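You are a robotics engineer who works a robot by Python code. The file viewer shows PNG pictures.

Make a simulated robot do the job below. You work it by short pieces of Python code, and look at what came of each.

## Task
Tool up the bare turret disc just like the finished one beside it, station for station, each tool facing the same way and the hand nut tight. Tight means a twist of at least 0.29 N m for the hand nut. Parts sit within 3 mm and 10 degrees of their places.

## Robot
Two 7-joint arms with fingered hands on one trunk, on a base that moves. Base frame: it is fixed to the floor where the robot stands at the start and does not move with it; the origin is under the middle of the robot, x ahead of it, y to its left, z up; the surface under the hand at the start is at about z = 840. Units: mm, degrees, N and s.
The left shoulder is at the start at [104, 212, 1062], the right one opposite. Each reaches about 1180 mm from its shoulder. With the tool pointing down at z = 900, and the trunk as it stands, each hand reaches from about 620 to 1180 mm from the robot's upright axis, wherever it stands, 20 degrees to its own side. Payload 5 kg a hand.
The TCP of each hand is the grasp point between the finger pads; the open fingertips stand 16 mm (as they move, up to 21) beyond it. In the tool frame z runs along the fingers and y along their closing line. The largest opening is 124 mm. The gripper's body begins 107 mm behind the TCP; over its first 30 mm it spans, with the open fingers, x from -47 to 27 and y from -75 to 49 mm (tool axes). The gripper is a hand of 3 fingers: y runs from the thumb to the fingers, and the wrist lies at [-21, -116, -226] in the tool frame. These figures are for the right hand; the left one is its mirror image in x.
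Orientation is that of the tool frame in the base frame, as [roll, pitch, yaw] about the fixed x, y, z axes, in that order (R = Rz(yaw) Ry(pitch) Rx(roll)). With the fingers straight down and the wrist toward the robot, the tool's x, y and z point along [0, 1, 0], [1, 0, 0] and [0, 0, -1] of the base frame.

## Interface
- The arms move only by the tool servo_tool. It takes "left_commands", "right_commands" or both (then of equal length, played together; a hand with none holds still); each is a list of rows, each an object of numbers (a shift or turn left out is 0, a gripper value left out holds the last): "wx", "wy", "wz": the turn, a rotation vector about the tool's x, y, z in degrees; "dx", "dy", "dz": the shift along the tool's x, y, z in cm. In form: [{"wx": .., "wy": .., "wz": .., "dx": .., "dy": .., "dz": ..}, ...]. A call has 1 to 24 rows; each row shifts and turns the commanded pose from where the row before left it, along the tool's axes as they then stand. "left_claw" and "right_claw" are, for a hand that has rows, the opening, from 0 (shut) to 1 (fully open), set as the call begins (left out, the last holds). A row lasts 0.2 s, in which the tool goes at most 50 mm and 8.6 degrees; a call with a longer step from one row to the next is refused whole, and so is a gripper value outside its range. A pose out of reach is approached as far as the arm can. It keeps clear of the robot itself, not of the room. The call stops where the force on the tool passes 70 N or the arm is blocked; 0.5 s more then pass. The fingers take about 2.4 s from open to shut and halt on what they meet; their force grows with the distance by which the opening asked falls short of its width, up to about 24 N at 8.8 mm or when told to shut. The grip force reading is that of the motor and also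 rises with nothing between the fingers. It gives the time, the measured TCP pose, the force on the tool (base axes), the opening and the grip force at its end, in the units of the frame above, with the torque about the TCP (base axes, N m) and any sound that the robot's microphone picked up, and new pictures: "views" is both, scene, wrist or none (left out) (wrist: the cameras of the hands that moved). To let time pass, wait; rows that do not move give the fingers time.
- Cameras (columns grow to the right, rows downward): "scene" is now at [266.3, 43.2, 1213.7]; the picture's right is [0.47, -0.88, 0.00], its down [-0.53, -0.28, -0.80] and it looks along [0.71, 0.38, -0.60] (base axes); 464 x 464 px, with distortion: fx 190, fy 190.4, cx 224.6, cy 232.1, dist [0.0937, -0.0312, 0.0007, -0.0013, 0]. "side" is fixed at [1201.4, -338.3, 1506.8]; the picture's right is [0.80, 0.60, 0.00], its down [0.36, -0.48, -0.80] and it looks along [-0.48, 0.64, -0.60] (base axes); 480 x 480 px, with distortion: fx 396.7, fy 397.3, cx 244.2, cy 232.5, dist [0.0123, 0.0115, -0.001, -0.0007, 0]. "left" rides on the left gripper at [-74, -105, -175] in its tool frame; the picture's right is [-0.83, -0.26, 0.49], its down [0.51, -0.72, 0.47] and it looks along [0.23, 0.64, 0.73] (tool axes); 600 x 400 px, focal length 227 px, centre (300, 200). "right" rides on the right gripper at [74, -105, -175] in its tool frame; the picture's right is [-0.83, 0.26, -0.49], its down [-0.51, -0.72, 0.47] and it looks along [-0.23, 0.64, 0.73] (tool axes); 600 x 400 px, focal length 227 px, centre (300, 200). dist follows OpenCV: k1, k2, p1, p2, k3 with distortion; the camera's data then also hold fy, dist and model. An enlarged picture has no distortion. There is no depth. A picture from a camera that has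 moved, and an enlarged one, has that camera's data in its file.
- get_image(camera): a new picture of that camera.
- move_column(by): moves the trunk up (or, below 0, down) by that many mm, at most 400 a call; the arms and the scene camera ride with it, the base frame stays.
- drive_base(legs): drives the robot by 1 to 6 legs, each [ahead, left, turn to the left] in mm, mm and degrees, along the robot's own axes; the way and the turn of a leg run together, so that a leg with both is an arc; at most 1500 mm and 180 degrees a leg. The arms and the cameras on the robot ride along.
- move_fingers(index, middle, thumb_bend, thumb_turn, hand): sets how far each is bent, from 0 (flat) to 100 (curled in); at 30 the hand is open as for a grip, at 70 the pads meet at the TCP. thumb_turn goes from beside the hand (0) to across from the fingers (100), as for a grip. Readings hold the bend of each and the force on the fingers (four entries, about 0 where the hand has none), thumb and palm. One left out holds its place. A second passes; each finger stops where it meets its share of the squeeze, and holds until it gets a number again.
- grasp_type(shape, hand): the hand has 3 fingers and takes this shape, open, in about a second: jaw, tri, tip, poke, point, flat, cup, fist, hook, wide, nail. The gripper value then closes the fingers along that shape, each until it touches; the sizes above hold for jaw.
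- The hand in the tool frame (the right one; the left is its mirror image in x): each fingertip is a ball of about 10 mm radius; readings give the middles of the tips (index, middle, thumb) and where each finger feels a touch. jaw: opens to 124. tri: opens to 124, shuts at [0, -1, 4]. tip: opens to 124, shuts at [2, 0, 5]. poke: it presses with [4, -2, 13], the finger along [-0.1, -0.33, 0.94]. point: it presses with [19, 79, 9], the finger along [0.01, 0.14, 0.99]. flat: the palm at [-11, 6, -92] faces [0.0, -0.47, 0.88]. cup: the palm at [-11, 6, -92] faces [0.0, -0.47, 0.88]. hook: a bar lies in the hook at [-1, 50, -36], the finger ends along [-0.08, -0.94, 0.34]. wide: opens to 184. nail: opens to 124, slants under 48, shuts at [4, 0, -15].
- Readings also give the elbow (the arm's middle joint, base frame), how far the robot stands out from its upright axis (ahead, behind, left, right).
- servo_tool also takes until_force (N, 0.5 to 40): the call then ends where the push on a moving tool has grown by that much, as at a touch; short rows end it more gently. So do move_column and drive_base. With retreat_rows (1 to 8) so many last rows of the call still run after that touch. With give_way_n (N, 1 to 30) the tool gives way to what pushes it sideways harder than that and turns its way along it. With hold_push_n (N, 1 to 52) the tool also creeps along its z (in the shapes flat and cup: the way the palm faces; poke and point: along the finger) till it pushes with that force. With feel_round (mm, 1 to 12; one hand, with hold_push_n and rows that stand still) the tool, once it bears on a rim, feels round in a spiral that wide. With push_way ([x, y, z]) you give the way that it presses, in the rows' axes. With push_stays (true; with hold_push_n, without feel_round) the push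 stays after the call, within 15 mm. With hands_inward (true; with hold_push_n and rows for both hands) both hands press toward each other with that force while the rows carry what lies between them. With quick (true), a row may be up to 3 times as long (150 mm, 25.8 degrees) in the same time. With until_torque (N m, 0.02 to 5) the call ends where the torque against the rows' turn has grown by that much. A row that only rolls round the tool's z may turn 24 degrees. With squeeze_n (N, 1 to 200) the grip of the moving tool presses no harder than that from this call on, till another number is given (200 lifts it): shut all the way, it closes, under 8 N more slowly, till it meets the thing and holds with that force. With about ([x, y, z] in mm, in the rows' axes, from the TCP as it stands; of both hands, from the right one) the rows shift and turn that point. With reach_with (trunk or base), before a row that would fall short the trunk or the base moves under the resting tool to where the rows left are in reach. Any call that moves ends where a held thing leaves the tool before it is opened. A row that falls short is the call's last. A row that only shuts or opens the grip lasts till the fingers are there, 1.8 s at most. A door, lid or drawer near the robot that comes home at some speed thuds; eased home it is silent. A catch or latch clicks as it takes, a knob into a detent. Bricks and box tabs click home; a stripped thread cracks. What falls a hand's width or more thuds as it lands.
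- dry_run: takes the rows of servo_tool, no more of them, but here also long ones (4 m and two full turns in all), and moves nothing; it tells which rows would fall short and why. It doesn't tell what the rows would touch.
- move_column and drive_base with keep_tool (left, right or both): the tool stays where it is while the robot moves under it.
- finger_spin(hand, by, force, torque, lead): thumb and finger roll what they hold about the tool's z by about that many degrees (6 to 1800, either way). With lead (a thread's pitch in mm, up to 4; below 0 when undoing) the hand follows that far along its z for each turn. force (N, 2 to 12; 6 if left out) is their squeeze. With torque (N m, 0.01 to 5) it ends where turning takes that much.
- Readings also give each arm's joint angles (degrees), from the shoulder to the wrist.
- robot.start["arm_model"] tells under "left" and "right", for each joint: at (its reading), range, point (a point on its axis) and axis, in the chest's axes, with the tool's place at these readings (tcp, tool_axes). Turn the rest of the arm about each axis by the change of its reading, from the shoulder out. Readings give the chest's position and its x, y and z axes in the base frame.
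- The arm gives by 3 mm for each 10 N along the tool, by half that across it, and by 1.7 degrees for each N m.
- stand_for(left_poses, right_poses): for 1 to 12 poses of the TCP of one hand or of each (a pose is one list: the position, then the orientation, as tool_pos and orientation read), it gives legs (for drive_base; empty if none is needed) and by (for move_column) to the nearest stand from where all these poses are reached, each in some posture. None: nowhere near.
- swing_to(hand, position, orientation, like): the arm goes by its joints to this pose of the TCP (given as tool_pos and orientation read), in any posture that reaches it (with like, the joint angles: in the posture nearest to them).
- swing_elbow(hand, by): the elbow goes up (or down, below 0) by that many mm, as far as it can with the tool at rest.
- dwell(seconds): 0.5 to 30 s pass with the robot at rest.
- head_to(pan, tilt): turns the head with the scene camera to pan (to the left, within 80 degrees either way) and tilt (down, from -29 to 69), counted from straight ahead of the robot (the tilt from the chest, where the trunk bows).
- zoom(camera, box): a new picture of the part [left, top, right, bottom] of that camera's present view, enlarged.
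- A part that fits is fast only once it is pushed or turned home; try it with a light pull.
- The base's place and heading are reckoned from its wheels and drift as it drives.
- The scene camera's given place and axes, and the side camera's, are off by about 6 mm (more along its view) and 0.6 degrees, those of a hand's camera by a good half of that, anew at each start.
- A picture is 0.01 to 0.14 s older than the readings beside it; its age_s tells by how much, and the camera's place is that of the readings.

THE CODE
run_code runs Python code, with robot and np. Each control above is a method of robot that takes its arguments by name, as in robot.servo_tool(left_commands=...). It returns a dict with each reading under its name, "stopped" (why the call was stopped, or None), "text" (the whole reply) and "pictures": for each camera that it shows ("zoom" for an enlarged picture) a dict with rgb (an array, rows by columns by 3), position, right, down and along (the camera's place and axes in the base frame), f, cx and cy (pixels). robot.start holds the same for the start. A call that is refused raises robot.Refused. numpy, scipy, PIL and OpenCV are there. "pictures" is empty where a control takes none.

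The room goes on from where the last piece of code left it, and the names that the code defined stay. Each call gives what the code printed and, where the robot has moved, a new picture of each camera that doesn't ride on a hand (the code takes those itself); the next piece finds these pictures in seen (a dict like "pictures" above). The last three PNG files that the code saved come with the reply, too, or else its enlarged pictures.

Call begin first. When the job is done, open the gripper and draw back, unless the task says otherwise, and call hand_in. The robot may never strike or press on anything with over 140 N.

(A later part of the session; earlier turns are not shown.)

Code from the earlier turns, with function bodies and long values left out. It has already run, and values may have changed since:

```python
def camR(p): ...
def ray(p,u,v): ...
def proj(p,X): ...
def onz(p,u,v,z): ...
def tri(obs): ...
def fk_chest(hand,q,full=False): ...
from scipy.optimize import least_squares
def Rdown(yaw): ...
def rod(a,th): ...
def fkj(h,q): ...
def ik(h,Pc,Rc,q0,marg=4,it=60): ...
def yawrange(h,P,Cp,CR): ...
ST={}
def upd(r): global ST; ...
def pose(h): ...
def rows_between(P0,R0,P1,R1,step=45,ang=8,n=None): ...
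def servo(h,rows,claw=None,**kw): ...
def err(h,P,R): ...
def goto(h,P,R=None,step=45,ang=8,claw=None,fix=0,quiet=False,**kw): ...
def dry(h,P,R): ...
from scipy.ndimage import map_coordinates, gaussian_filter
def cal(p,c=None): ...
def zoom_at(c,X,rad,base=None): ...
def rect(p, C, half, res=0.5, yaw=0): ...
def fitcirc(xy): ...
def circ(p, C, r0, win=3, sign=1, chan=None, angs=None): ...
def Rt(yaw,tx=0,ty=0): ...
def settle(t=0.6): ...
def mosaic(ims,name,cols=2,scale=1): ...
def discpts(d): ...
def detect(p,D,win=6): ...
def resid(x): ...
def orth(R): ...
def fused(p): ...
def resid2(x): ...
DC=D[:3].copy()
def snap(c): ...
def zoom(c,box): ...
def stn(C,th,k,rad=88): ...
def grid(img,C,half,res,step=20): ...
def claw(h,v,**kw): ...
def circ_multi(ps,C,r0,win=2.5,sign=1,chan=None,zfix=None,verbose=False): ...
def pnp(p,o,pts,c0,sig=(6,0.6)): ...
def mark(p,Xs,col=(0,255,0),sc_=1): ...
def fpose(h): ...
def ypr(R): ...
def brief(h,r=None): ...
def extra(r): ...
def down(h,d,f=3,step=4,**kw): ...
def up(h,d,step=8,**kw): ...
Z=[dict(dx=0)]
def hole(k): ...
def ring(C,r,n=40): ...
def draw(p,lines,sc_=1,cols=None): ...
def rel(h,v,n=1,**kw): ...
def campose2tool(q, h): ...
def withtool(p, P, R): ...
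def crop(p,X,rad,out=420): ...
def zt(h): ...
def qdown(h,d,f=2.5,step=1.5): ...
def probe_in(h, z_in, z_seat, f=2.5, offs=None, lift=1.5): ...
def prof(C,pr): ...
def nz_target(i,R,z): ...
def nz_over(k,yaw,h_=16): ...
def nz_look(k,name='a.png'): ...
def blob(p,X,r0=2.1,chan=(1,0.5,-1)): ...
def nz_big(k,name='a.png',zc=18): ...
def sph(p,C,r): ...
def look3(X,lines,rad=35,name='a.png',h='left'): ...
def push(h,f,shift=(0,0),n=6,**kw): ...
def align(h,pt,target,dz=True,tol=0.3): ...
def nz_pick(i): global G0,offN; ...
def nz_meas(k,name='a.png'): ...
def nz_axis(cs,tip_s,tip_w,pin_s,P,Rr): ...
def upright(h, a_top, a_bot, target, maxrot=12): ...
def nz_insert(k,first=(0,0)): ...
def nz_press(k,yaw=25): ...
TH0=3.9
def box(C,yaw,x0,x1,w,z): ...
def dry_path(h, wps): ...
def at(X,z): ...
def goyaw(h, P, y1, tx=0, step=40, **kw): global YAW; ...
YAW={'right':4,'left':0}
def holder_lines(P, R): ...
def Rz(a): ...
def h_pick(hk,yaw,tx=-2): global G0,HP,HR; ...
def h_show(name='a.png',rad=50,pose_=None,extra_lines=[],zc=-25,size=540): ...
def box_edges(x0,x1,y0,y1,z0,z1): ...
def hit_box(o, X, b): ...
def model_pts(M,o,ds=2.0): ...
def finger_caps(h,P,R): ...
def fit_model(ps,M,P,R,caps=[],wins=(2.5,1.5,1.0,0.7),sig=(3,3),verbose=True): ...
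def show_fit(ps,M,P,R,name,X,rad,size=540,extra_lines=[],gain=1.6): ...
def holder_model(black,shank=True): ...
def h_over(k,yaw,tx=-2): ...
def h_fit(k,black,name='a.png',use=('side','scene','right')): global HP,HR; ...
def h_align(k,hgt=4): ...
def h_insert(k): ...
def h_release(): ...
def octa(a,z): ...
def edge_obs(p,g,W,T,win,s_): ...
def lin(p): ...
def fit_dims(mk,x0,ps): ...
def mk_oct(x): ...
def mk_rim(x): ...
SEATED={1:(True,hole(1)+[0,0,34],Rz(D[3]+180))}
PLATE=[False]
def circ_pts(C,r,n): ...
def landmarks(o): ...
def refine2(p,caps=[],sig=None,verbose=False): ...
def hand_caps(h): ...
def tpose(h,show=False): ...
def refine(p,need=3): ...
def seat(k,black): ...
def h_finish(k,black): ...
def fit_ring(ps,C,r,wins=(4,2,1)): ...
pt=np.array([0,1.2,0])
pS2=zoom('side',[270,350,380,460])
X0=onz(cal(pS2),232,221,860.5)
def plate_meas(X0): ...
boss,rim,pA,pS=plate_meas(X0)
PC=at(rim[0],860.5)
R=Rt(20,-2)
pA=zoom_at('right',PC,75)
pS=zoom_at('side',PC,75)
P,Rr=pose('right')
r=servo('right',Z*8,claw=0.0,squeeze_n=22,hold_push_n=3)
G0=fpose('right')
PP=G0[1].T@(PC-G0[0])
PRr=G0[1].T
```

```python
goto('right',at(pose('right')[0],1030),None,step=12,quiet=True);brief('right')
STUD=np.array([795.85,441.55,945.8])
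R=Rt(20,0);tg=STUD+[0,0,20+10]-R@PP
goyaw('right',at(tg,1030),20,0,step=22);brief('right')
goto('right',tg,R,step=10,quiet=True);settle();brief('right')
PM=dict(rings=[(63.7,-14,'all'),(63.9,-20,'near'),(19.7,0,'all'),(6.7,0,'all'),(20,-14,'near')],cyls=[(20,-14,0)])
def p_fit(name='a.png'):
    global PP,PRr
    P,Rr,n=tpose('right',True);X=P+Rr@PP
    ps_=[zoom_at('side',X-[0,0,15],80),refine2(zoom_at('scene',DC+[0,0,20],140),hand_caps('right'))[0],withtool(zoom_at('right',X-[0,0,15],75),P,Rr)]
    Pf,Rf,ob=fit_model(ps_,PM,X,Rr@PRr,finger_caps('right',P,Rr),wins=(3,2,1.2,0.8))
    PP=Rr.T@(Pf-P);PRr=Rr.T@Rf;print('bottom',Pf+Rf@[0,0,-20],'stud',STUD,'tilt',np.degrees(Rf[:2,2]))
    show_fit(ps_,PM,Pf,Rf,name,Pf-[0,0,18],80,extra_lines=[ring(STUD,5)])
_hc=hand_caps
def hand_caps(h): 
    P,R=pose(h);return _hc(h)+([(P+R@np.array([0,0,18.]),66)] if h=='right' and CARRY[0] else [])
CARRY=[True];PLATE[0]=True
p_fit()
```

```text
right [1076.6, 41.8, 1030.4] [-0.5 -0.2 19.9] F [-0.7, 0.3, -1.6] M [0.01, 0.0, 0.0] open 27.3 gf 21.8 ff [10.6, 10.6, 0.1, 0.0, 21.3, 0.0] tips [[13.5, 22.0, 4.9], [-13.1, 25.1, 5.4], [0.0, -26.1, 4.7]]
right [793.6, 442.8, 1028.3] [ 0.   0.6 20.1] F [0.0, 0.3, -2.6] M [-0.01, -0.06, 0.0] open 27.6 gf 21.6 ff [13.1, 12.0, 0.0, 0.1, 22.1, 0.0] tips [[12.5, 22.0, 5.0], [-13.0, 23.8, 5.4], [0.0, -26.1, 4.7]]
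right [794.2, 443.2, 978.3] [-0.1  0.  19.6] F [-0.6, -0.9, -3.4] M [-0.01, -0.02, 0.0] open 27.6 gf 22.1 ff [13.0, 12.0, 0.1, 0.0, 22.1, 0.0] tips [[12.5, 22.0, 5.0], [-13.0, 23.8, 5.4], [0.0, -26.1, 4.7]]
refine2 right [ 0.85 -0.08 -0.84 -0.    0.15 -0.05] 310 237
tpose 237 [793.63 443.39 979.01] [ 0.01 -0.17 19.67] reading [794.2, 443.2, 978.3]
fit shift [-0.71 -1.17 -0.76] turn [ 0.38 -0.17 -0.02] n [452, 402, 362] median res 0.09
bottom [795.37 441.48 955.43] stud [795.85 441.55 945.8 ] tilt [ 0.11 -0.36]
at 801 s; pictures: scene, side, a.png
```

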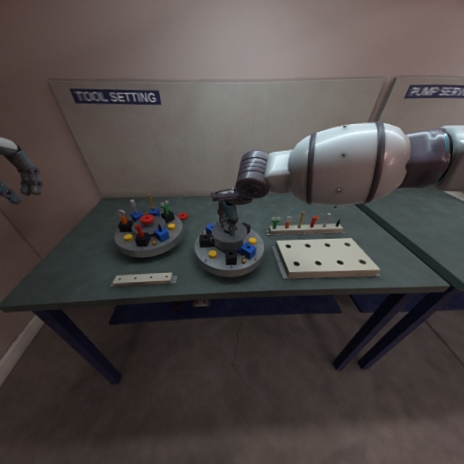

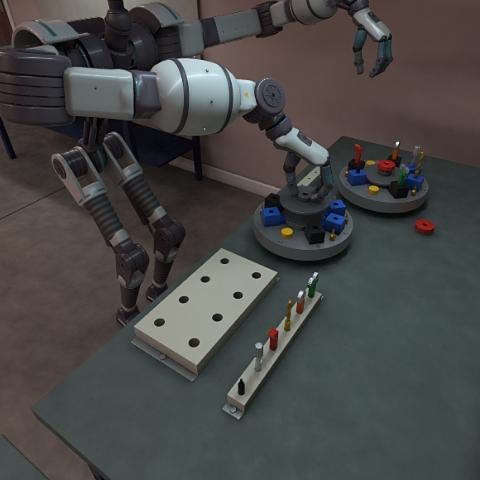

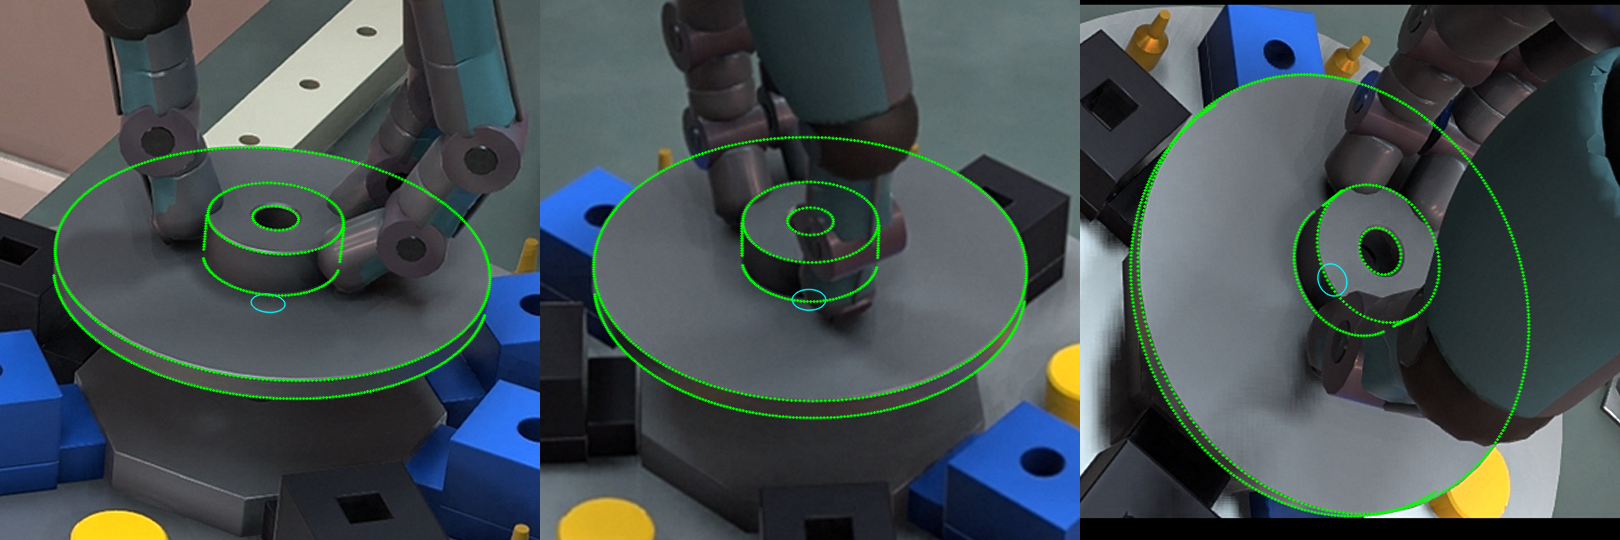

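```python
bot=PP+PRr@np.array([0,0,-20.])
P,Rr=align('right',bot,STUD+[0,0,4])
zs=zt('right')-((P+Rr@bot)[2]-914);print(zs)
ok=probe_in('right',zs+26,zs+6,f=3,offs=[(0,0),(0.8,0),(-0.4,0.7),(-0.4,-0.7)],lift=2)
if ok: r=qdown('right',zt('right')-zs+3,4,1);print(r['stopped'])
P,Rr,n=tpose('right');print('bottom',P+Rr@bot);brief('right')
p_fit()
```

```text
aligned [796.04 441.28 949.62] target [795.85 441.55 949.8 ] n 249 [ 0.02 -0.18 19.66]
936.7768472794148
  try [0. 0.] -> [795.5, 444.7, 940.2] F [0.5, 0.3, -3.5] open 27.2 free
stopped in row 5 (right hand): the force on the tool changed by as much as was asked; the commanded pose now lies on the row's line, as far along as the tool got
bottom [795.6  441.78 914.97]
right [794.4, 444.0, 937.4] [ 0.   0.  19.6] F [0.0, 0.0, -1.9] M [0.0, 0.03, 0.02] open 27.1 gf 22.1 ff [11.8, 13.3, 0.0, 0.0, 21.4, 0.0] tips [[12.3, 21.4, 4.8], [-12.3, 23.8, 4.8], [-0.4, -26.4, 4.2]]
refine2 right [ 1.13 -0.33 -0.56  0.06  0.18 -0.03] 339 255
tpose 255 [793.89 443.72 938.55] [ 0.08 -0.15 19.66] reading [794.4, 444.0, 937.4]
fit shift [-0.4  -0.4   0.17] turn [ 0.14 -0.56 -0.04] n [403, 306, 360] median res 0.15
bottom [795.4  441.44 915.14] stud [795.85 441.55 945.8 ] tilt [-0.39 -0.46]
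at 811 s; pictures: scene, side, a.png
```

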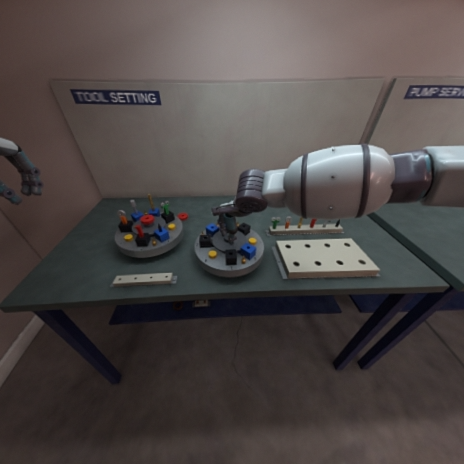

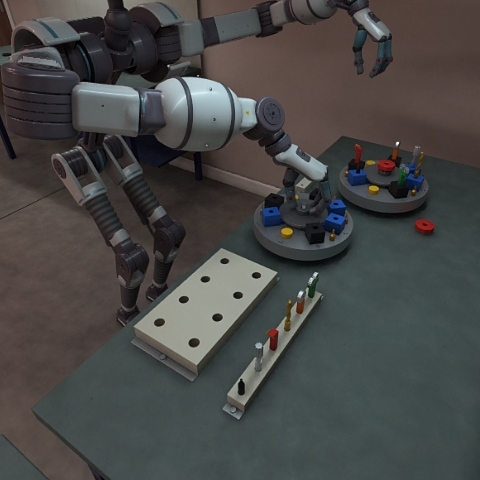

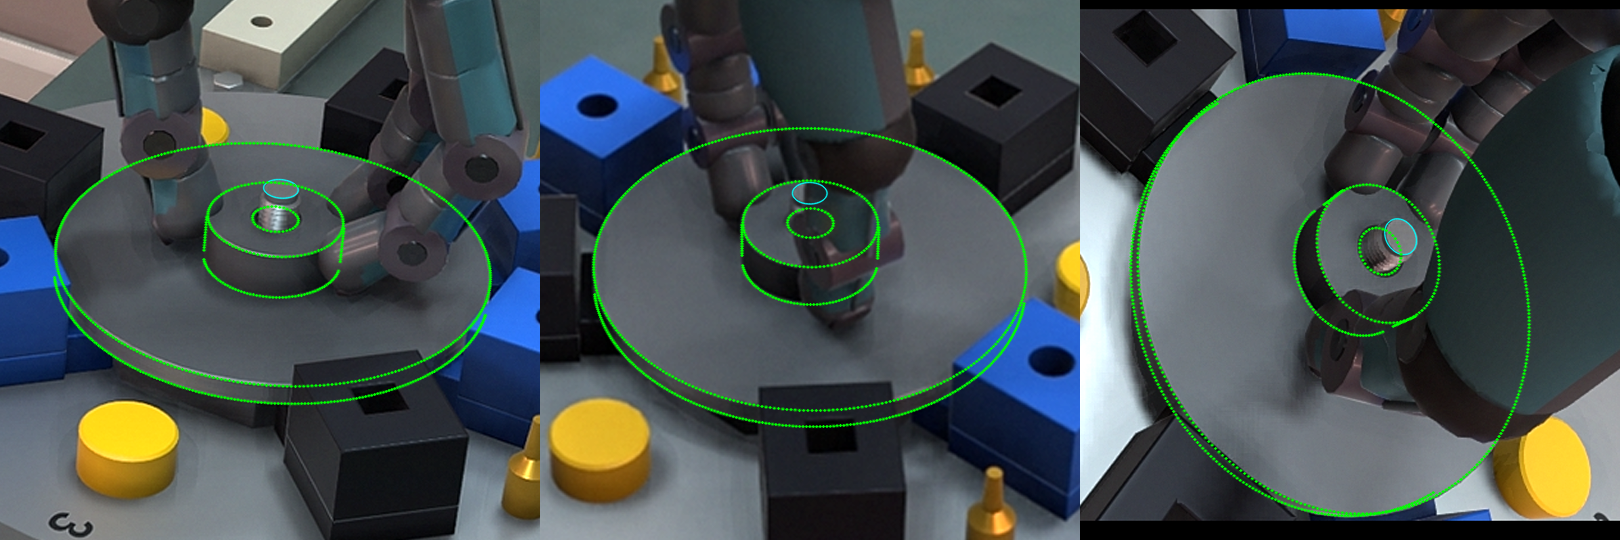

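```python
r=push('right',2,n=3)
servo('right',Z*2,claw=0.38);brief('right');up('right',20,5);goto('right',at(pose('right')[0],1040),None,step=20,quiet=True);CARRY[0]=False;settle()
P,Rr,n=tpose('right',True)
ps_=[zoom_at('side',STUD-[0,0,20],80),withtool(zoom_at('right',STUD-[0,0,20],80),P,Rr)]
PLP,PLR,ob=fit_model(ps_,PM,at(STUD,934),np.eye(3),finger_caps('right',P,Rr),wins=(2,1.2,0.8));print(PLP)
goyaw('right',[800,60,1060],TH0,0)
NC=np.array([1055,665,858.])
print(dry('left',[1010,720,1120],Rt(-15)))
goto('left',[850,850,1150],Rt(-10),quiet=True)
goto('left',[1020,700,1110],Rt(-15),quiet=True,claw=0.55);settle()
nA=zoom_at('left',NC,45);nS=zoom_at('side',NC,45);nC=zoom_at('scene',NC,45)
mS=zoom_at('side',[882.6,767.3,945],45)
mosaic([nA,crop(nS,NC,40,480),crop(nC,NC,40,480),crop(mS,[882.6,767.3,945],40,480)],'a.png')
```

```text
push 2 TCP [794.2 443.9 937.2] F [1.65, 0.26, -0.76] [2.5, 0.0, -0.1] index [811.3  462.94 931.8 ] [12.2 22.5  5.4]
right [793.0, 442.9, 938.8] [ 0.   0.  19.6] F [-0.3, -0.5, 2.7] M [-0.01, 0.06, 0.0] open 46.8 gf 0.1 ff [0.0, 0.0, 0.1, 0.0, 2.1, 0.0] tips [[12.9, 32.8, 4.5], [-11.5, 32.8, 5.1], [-0.8, -35.1, 3.7]]
refine2 right [ 0.66  0.66  0.31  0.    0.14 -0.12] 367 278
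tpose 278 [ 793.76  443.55 1039.77] [-0.05 -0.42 19.7 ] reading [794.8, 443.9, 1040.6]
fit shift [-0.55 -0.42  1.11] turn [ 0.41  0.   -0.25] n [465, 529] median res 0.11
[795.3  441.13 935.11]
every row is in reach
left fingertips at the last pose, as now bent (base frame): [[1027.0, 701.0, 1117.0], [1033.0, 725.0, 1117.0], [987.0, 725.0, 1118.0]]
left at [1018.8, 697.2, 1111.2] [-179.9, 0.4, 75.0] err [ 1.2  2.8 -1.2] [ 0.36 -0.2   0.  ] F [0.6, -0.4, -0.4]
at 824 s; pictures: scene, side, a.png
```

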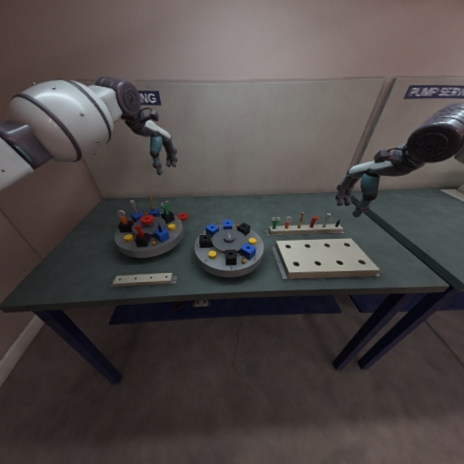

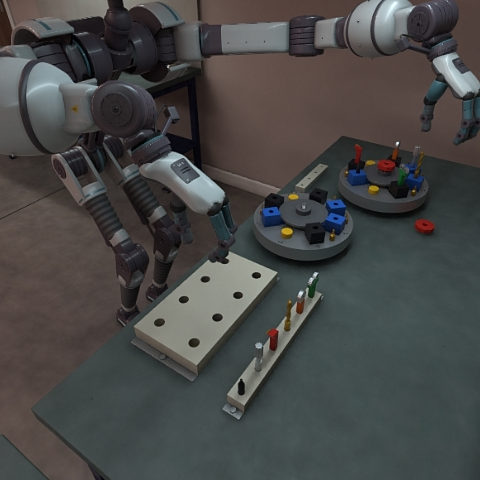

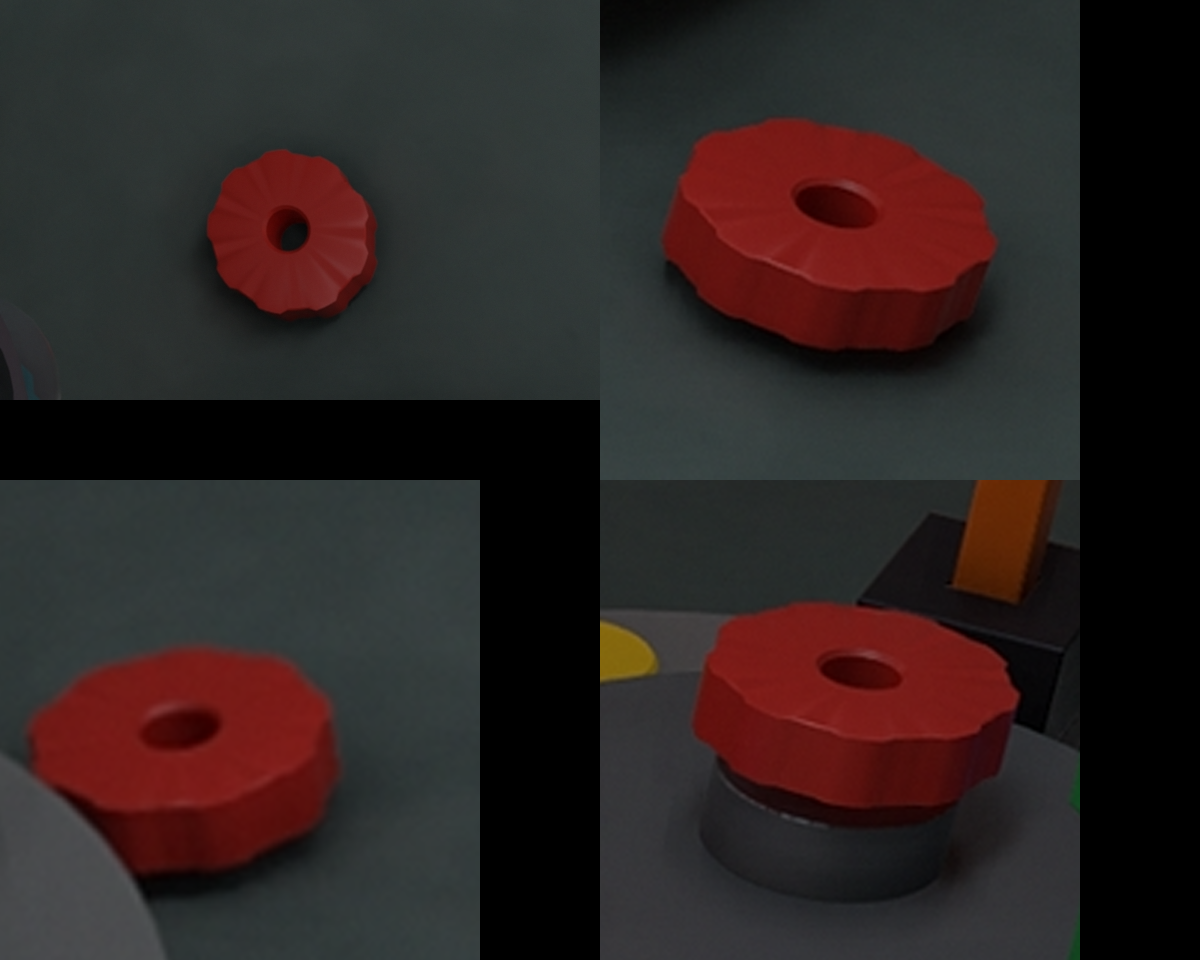

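```python
x,e=fit_ring([nA,nS],[*onz(cal(nA),287,228,858.5)],6.3,(2,1.2,0.8));print(x,e)
NC=x[:3].copy()
print(fit_ring([nA,nS],NC,24.3,(2,1.5)))
def forearm_clear(h,pts):
    # least height of the forearm's axis over given points, by distance
    E=np.array(ST[h+'_elbow']);P,R=pose(h);W=P+R@np.array([21 if h=='left' else -21,-116,-226.])
    out=[]
    for X in pts:
        X=np.array(X);t=np.clip((X-E)@(W-E)/((W-E)@(W-E)),0,1);out.append(round(float(np.linalg.norm(E+t*(W-E)-X))))
    return E,W,out
MTOP=[(795,761,990),(949,709,995),(970,773,1020),(940,834,1005),(876,855,995)]
YAW['left']=-15
print(dry_path('left',[(at(NC,1060),25),(at(NC,858),25)]))
R=Rt(25,0);ptn=np.array([0,1.0,0])
goyaw('left',at(NC,1060)-R@ptn,25,0,claw=0.56)
goto('left',at(NC,960)-R@ptn,R,step=12,quiet=True);settle();print(forearm_clear('left',MTOP),ST['left_joint angles'])
mosaic([zoom_at('side',[950,700,980],200),zoom_at('scene',[950,700,980],200),draw(zoom_at('left',NC,50),[ring(NC,6.3),ring(NC,25)])],'a.png',3)
```

```text
[1051.19  674.3   857.77    6.29] 0.13
(array([1051.22,  673.89,  858.64,   24.39]), 0.35)
every row is in reach
left at [1048.6, 675.1, 957.2] [-179.9, 0.3, 114.9] err [ 1.68 -1.22  2.8 ] [0.31 0.04 0.1 ] F [0.3, -0.9, -0.4]
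(array([ 535.7,  833.3, 1188.6]), array([ 934.76,  646.62, 1183.39]), [200, 199, 209, 248, 251]) [117.4, 26.4, -88.1, 57.0, 56.4, -69.3, 61.0]
at 829 s; pictures: scene, side, a.png
```

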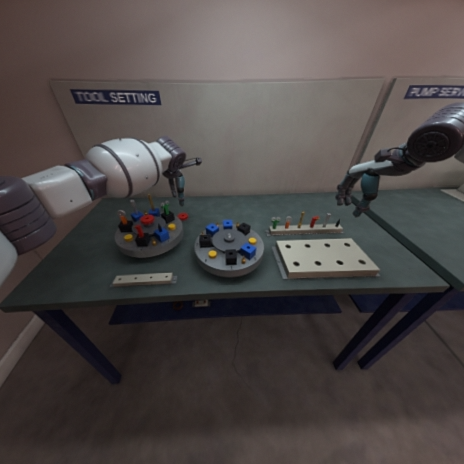

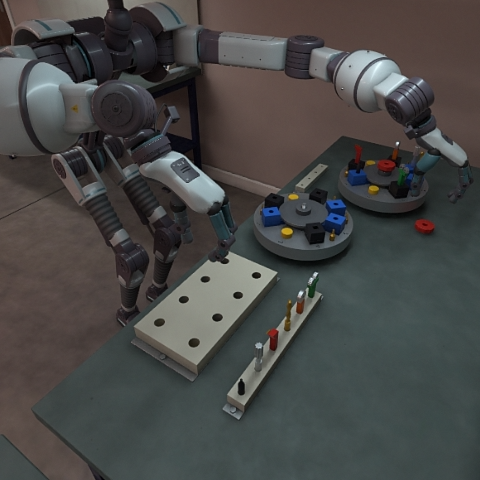

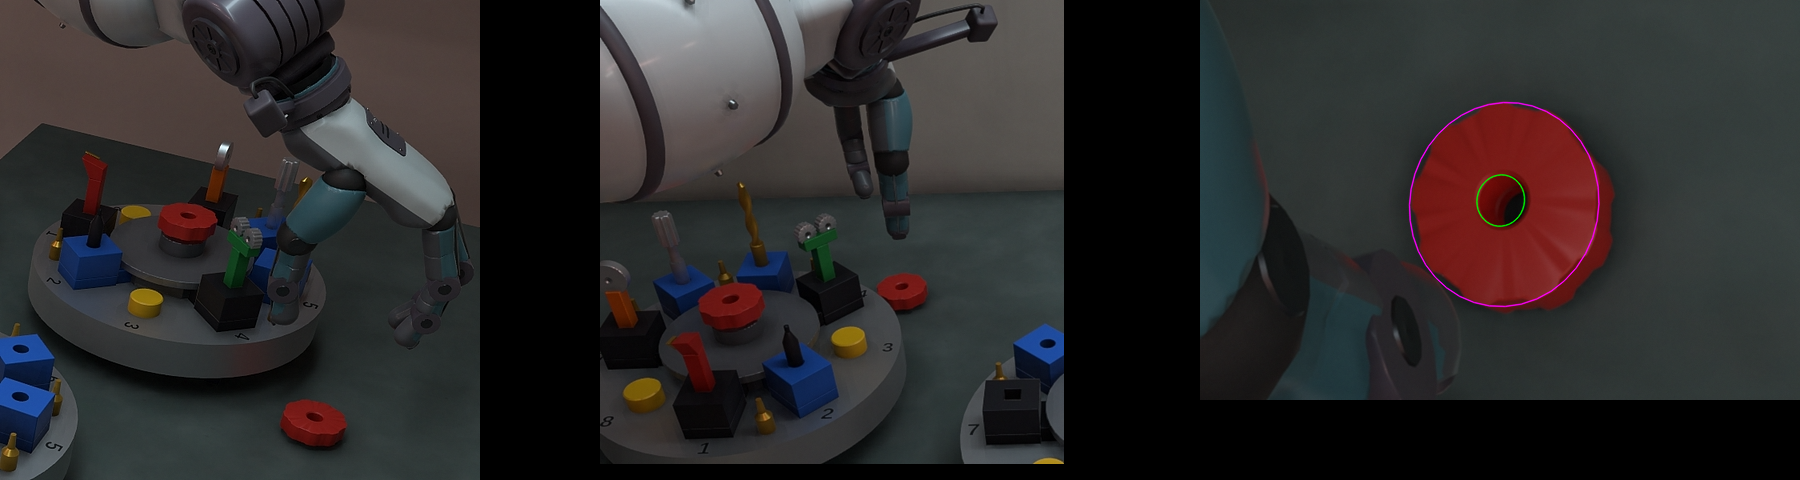

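```python
r=upd(robot.swing_elbow(hand='left',by=120));print(ST['left_elbow'],ST['left_joint angles'])
print(dry_path('left',[(at(NC,960),42),(at(NC,858),42)]))
R=Rt(42,0)
goyaw('left',at(NC,960)-R@ptn,42,0);print(forearm_clear('left',MTOP),ST['left_joint angles'])
goto('left',at(NC,905)-R@ptn,R,step=8,quiet=True,until_force=4);settle();print(forearm_clear('left',MTOP),ST['left_joint angles'])
mosaic([zoom_at('side',[950,700,980],200),zoom_at('scene',[950,700,980],200),draw(zoom_at('left',NC,50),[ring(NC,6.3),ring(NC,25)])],'a.png',3)
```

```text
[538.8, 793.2, 1312.1] [136.4, 19.9, -132.6, 57.0, 89.1, -50.1, 67.9]
every row is in reach
(array([ 551.3,  773.8, 1279.3]), array([ 949.54,  609.94, 1183.82]), [246, 213, 232, 282, 296]) [132.0, 17.7, -123.4, 52.0, 79.7, -65.2, 82.0]
(array([ 554.8,  768.9, 1251.5]), array([ 951.15,  612.56, 1132.28]), [207, 168, 196, 250, 264]) [127.8, 17.5, -122.6, 50.5, 77.7, -63.1, 83.1]
at 836 s; pictures: scene, side, a.png
```

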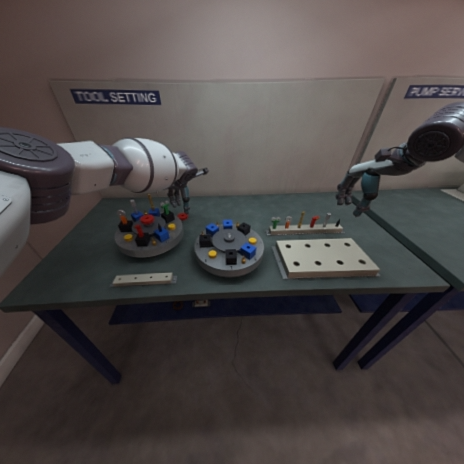

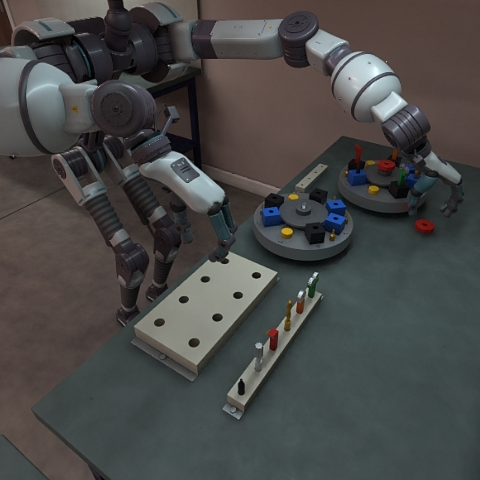

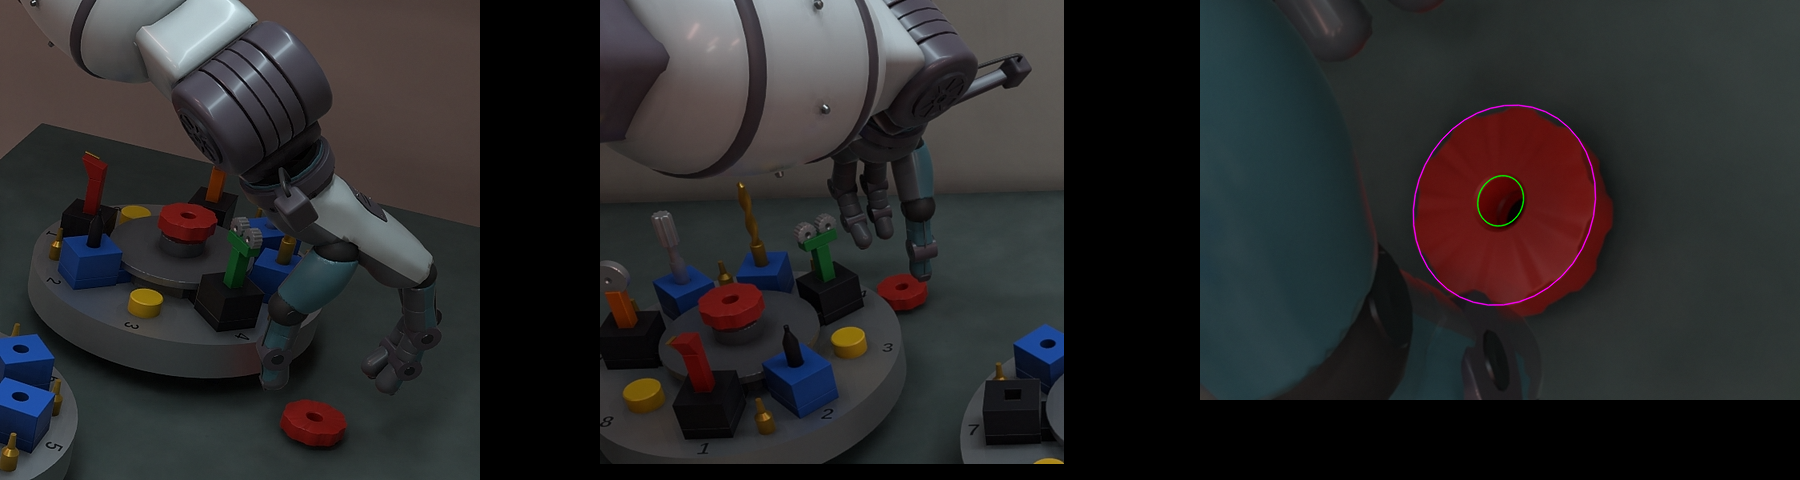

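```python
P,Rr=fpose('left');servo('left',rows_between(P,Rr,at(NC,880)-R@ptn,R,5,2),until_force=4);settle()
P,Rr=fpose('left');d=at(NC,880)-R@ptn-P;rel('left',[d[0],d[1],0])
r=down('left',P[2]-856,3,2)
if r['stopped']: rel('left',[0,0,1.0])
r=servo('left',Z*8,claw=0.0,squeeze_n=16);extra(r);brief('left')
G0=fpose('left');NP_=G0[1].T@(at(NC,858.5)-G0[0]);NR=G0[1].T;print(NP_)
up('left',15,3);settle();brief('left');print(forearm_clear('left',MTOP))
mosaic([zoom_at('left',NC,45),zoom_at('side',NC+[0,0,10],50)],'a.png')
```

```text
> left_touch: [-, [18.2, 42.4, 15.8], -]
left [1049.5, 674.8, 855.6] [ 0.   0.2 41.9] F [-0.3, 0.0, 1.3] M [0.08, -0.03, -0.01] open 69.4 gf 0.0 ff [0.0, 1.4, 0.1, 0.1, 0.0, 0.1] tips [[-12.9, 44.3, 4.4], [11.4, 44.0, 5.3], [0.1, -44.9, 3.5]]
  > left_touch: [[-11.0, 22.4, 7.1], [9.0, 22.9, 5.1], [-0.1, -26.0, 3.5]]
left [1049.1, 674.9, 855.7] [ 0.   0.2 41.9] F [0.7, 0.5, 0.8] M [-0.01, -0.02, 0.04] open 40.0 gf 16.0 ff [9.3, 7.5, 0.1, 0.1, 16.3, 0.0] tips [[-12.7, 28.4, 5.3], [12.0, 28.6, 4.3], [0.4, -32.8, 3.2]]
[-0.82  2.23 -2.52]
left [1050.0, 672.8, 870.7] [ 0.   0.2 41.9] F [-1.0, -0.4, -0.2] M [-0.01, -0.01, 0.03] open 39.9 gf 16.0 ff [8.0, 7.1, 0.1, 0.0, 15.3, 0.0] tips [[-12.7, 28.4, 5.3], [12.0, 28.6, 4.3], [-0.9, -32.4, 4.0]]
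(array([ 554.7,  775.1, 1220.8]), array([ 949.11,  611.55, 1096.63]), [177, 141, 179, 232, 243])
at 845 s; pictures: scene, side, a.png
```

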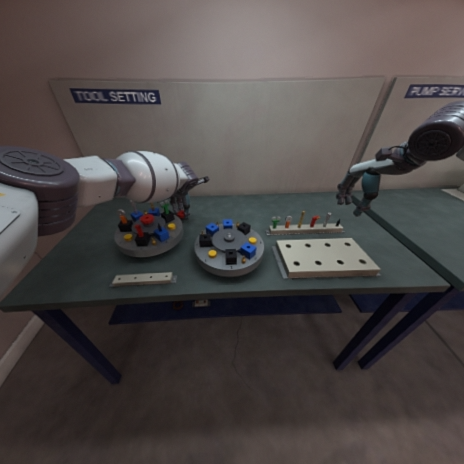

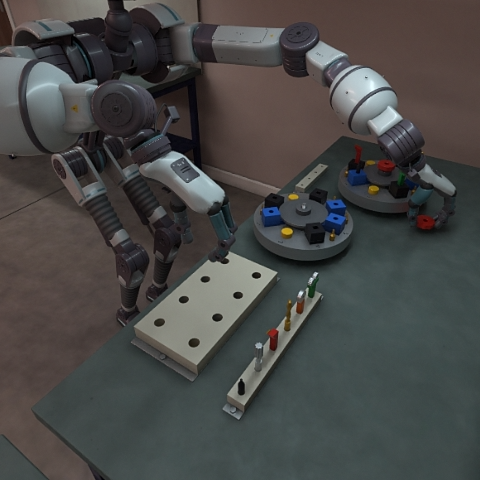

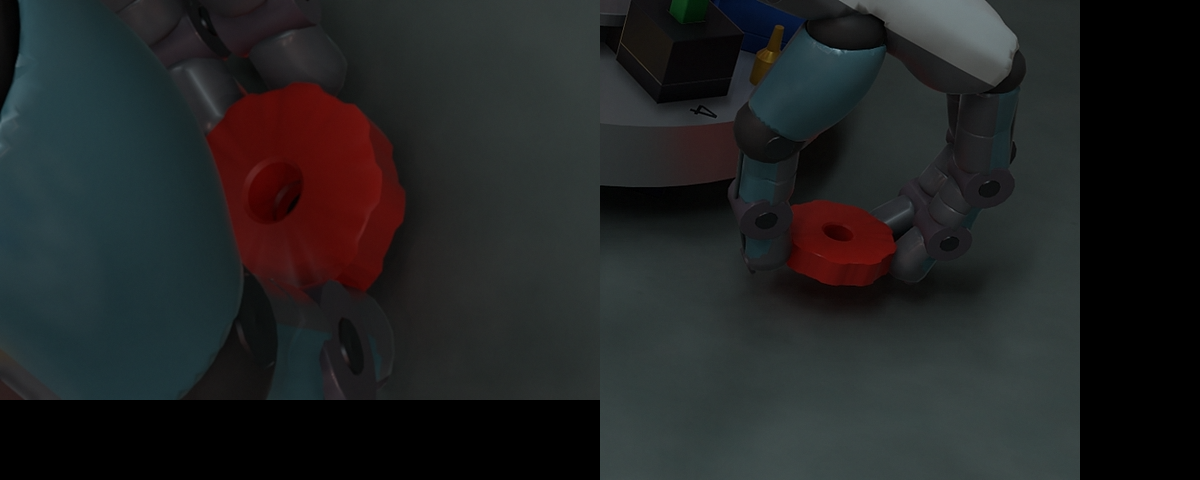

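```python
q=cal(nA);an=np.radians(np.arange(0,360,2.));rr=np.arange(20,28,0.05)
X=np.c_[(NC[0]+np.outer(np.cos(an),rr)).ravel(),(NC[1]+np.outer(np.sin(an),rr)).ravel(),np.full(len(an)*len(rr),858.5)]
uv=proj(q,X);I=map_coordinates(q['rgb'][...,0].astype(float),[uv[:,1],uv[:,0]],order=1).reshape(len(an),-1)
rp=rr[np.gradient(gaussian_filter(I,(0,4),mode='nearest'),axis=1).argmin(1)]
Fq=np.abs(np.fft.rfft(rp-rp.mean()));NL=int(np.argmax(Fq[5:20])+5);print('lobes',NL,rp.min(),rp.max())
A=np.c_[np.ones(len(an)),np.cos(an),np.sin(an),np.cos(2*an),np.sin(2*an)];Hh=np.hstack([np.c_[np.cos(k*NL*an),np.sin(k*NL*an)] for k in (1,2,3)])
co=np.linalg.lstsq(np.c_[A,Hh],rp,rcond=None)[0];print(co)
prof_r=co[0]+Hh@co[5:]
star=np.c_[prof_r*np.cos(an),prof_r*np.sin(an)]
def nut_pts(M,o,ds=2.0):
    T2=np.roll(star,-1,0)-np.roll(star,1,0);T2/=np.linalg.norm(T2,axis=1)[:,None];near=(star@o[:2])/np.linalg.norm(o[:2])>10
    a2=an[::6]
    Ps=np.vstack([np.c_[star,0*an][::2],np.c_[star,0*an-13][near][::2],np.c_[6.3*np.cos(a2),6.3*np.sin(a2),0*a2]])
    Ts=np.vstack([np.c_[T2,0*an][::2],np.c_[T2,0*an][near][::2],np.c_[-np.sin(a2),np.cos(a2),0*a2]])
    return Ps,Ts
_mp=model_pts
def model_pts(M,o,ds=2.0): return M['fn'](M,o,ds) if 'fn' in M else _mp(M,o,ds)
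NM=dict(fn=nut_pts)
goto('left',at(pose('left')[0],1050),None,step=12,quiet=True)
print(dry_path('left',[(at(STUD,1040),55),(at(STUD,965),55),(at(STUD,962),-140)]))
R=Rt(55,0);tg=STUD+[0,0,18.5+8]-R@NP_
goyaw('left',at(tg,1040),55,0,step=25)
goto('left',tg,R,step=10,quiet=True);settle();brief('left')
_lm=landmarks
def landmarks(o):
    W,T=_lm(o);W2,T2=circ_pts(PLP-[0,0,14],63.7,120);vis=np.ones(len(W2),bool)
    for k,(blk,P,R) in SEATED.items(): vis&=~hit_box(R.T@(o-P),(W2-P)@R,(-20,20,-18,18,-34,0))
    return np.vstack([W,W2[vis]]),np.vstack([T,T2[vis]])
def n_fit(name='a.png',wins=(2.5,1.5,1,0.7)):
    global NP_,NR
    P,Rr,n=tpose('left');X=P+Rr@NP_
    ps_=[zoom_at('side',X-[0,0,10],50),refine2(zoom_at('scene',DC+[0,0,30],135),hand_caps('left'))[0],withtool(zoom_at('left',X-[0,0,10],45),P,Rr)]
    Pf,Rf,ob=fit_model(ps_,NM,X,Rr@NR,finger_caps('left',P,Rr),wins=wins)
    NP_=Rr.T@(Pf-P);NR=Rr.T@Rf;print('top',Pf,'bottom',Pf+Rf@[0,0,-18.5],'stud',STUD,'tilt',np.degrees(Rf[:2,2]),'yaw',np.degrees(np.arctan2(Rf[1,0],Rf[0,0])))
    show_fit(ps_,NM,Pf,Rf,name,Pf-[0,0,14],42,extra_lines=[ring(STUD,5)],gain=1.4)
    return Pf,Rf
Pf,Rf=n_fit()
```

```text
lobes 9 23.300000000000047 27.65000000000011
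[24.73 -0.71 -0.44  0.11  0.37  0.24  0.39 -0.05  0.12  0.17  0.05]
every row is in reach
left [794.4, 441.4, 969.3] [ 0.  -0.2 55. ] F [-0.9, -0.8, -0.3] M [-0.02, -0.05, -0.03] open 39.6 gf 16.0 ff [9.0, 6.8, 0.0, 0.0, 15.6, 0.1] tips [[-11.9, 28.5, 5.9], [12.7, 29.1, 4.9], [0.2, -32.1, 3.0]]
fit shift [-3.01 -1.87 -0.19] turn [-1.67 -0.05 -1.49] n [135, 130, 99] median res 0.17
top [792.94 439.93 972.26] bottom [792.8  439.5  953.76] stud [795.85 441.55 945.8 ] tilt [0.43 1.34] yaw 11.673508534552797
at 854 s; pictures: scene, side, a.png
```

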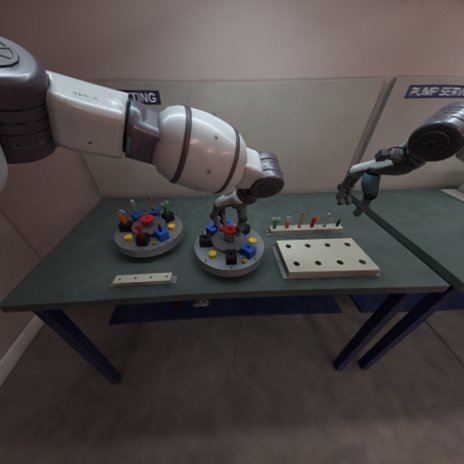

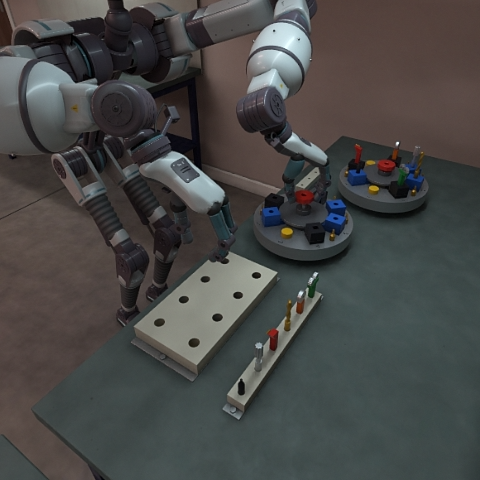

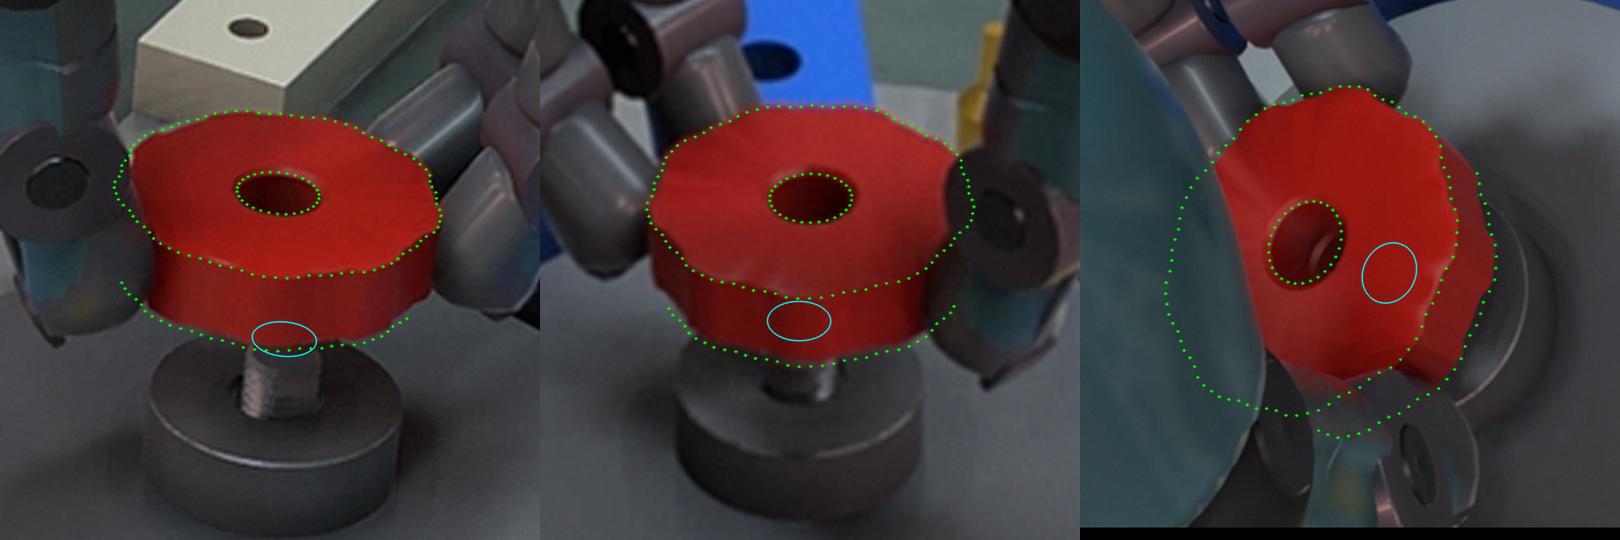

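```python
def mk_nut(x,o):
    r=x[3]+sum(x[6+2*i]*np.cos((i+1)*9*an)+x[7+2*i]*np.sin((i+1)*9*an) for i in range(3))
    st=np.c_[r*np.cos(an),r*np.sin(an)];T2=np.roll(st,-1,0)-np.roll(st,1,0);T2/=np.linalg.norm(T2,axis=1)[:,None]
    near=(np.c_[np.cos(an),np.sin(an)]@o[:2])/np.linalg.norm(o[:2])>0.4;a2=an[::6]
    return x[:3]+np.vstack([np.c_[st,0*an],np.c_[st,0*an-x[4]][near],np.c_[x[5]*np.cos(a2),x[5]*np.sin(a2),0*a2]]),np.vstack([np.c_[T2,0*an],np.c_[T2,0*an][near],np.c_[-np.sin(a2),np.cos(a2),0*a2]]),st
x=np.r_[NC[:2],858.3,24.3,12,6.3,co[5:]]
ps_=[cal(nA),cal(nS)]
for win in (1.5,1,0.7):
    ob=[]
    for p in ps_:
        o=p['position']-NC;W,T,_=mk_nut(x,o);s_=p['f']/((NC-p['position'])@p['along']);ob.append((p,o,s_)+edge_obs(p,lin(p),W,T,win,s_))
    so=least_squares(lambda y:np.concatenate([((proj(p,mk_nut(y,o)[0][i])-m)*nn).sum(1)/s_*w for p,o,s_,i,m,nn,w in ob]),x,loss='cauchy',f_scale=0.2);x=so.x
print(x,np.median(np.abs(so.fun)))
star=mk_nut(x,np.array([1.,0,0]))[2];NH=x[4];NHR=x[5]
def nut_pts(M,o,ds=2.0):
    T2=np.roll(star,-1,0)-np.roll(star,1,0);T2/=np.linalg.norm(T2,axis=1)[:,None];near=(star@o[:2])/np.linalg.norm(o[:2])>10
    a2=an[::6]
    Ps=np.vstack([np.c_[star,0*an][::2],np.c_[star,0*an-NH][near][::2],np.c_[NHR*np.cos(a2),NHR*np.sin(a2),0*a2]])
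    Ts=np.vstack([np.c_[T2,0*an][::2],np.c_[T2,0*an][near][::2],np.c_[-np.sin(a2),np.cos(a2),0*a2]])
    return Ps,Ts
NM=dict(fn=nut_pts)
Pf,Rf=n_fit(wins=(1.5,1,0.7,0.7))
```

```text
[1051.11  674.26  858.24   24.5    12.14    6.32    0.39    0.67    0.01   -0.02    0.16   -0.01] 0.0830018944753836
fit shift [ 0.12 -0.09 -0.11] turn [ 0.36 -0.38  0.24] n [136, 129, 103] median res 0.09
top [793.06 439.85 972.13] bottom [793.05 439.54 953.63] stud [795.85 441.55 945.8 ] tilt [0.05 0.98] yaw 11.912532979171742
at 854 s; pictures: a.png
```

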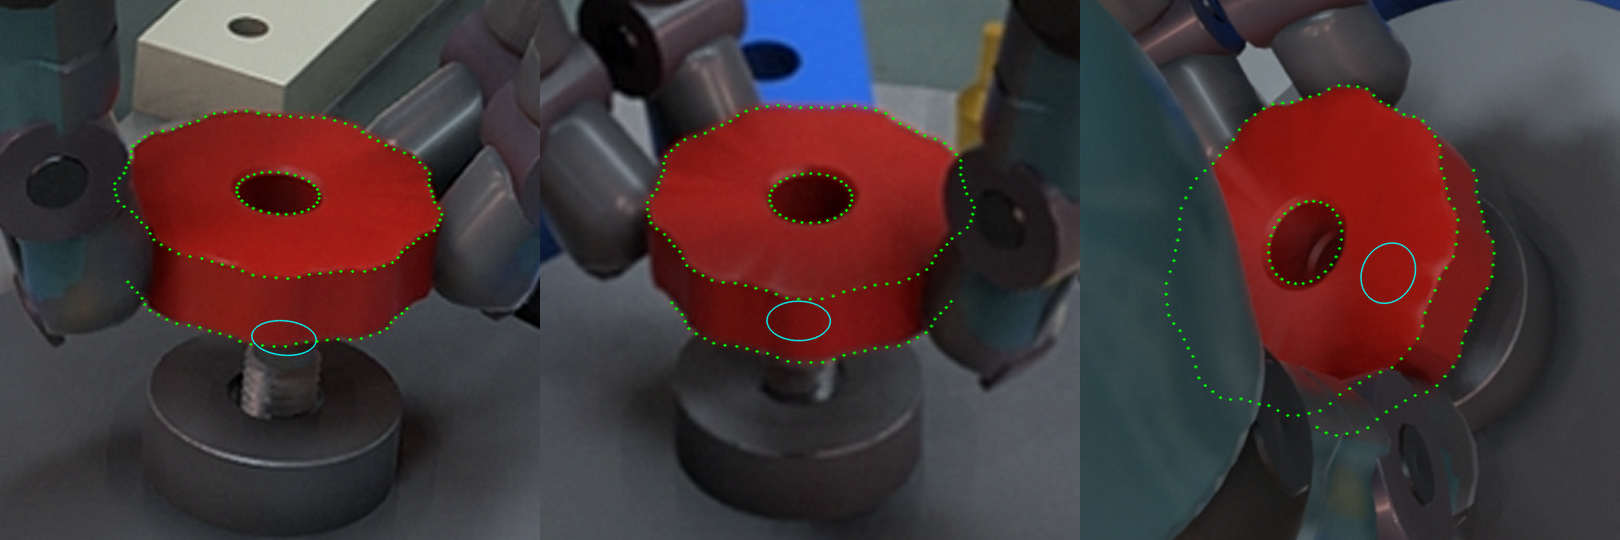

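```python
nb=NP_+NR@np.array([0,0,-18.3])
P,Rr=upright('left',NP_,nb,STUD+[0,0,3])
r=down('left',16,3,1)
Pf,Rf=n_fit(wins=(1.5,1,0.7))
```

```text
tilt 0.9834296631222005
aligned [795.66 441.74 948.89] target [795.85 441.55 948.8 ] n 296 [-0.8  -0.93 55.15]
STOPPED: stopped in row 9 (left hand): the force on the tool changed by as much as was asked; the commanded pose now lies on the row's line, as far along as the tool got
  > left_touch: [[-9.7, 21.1, 5.4], [10.3, 21.8, 4.7], [0.1, -26.3, 3.7]]
  > stopped in row 9 (left hand): the force on the tool changed by as much as was asked; the commanded pose now lies on the row's line, as far along as the tool got
left [796.9, 441.9, 958.4] [-0.6 -0.9 55.1] F [0.3, -0.9, 0.4] M [-0.1, 0.07, 0.0] open 38.8 gf 15.3 ff [8.0, 6.9, 0.1, 0.0, 15.4, 0.0] tips [[-12.6, 27.0, 4.3], [12.9, 28.6, 5.0], [-0.8, -34.1, 4.4]]
fit shift [-0.24 -0.2  -0.17] turn [ 0.04 -0.36 -0.64] n [140, 136, 105] median res 0.08
top [796.1  441.29 960.68] bottom [796.16 441.24 942.18] stud [795.85 441.55 945.8 ] tilt [-0.19  0.15] yaw 11.29711058040979
at 860 s; pictures: scene, side, a.png
```

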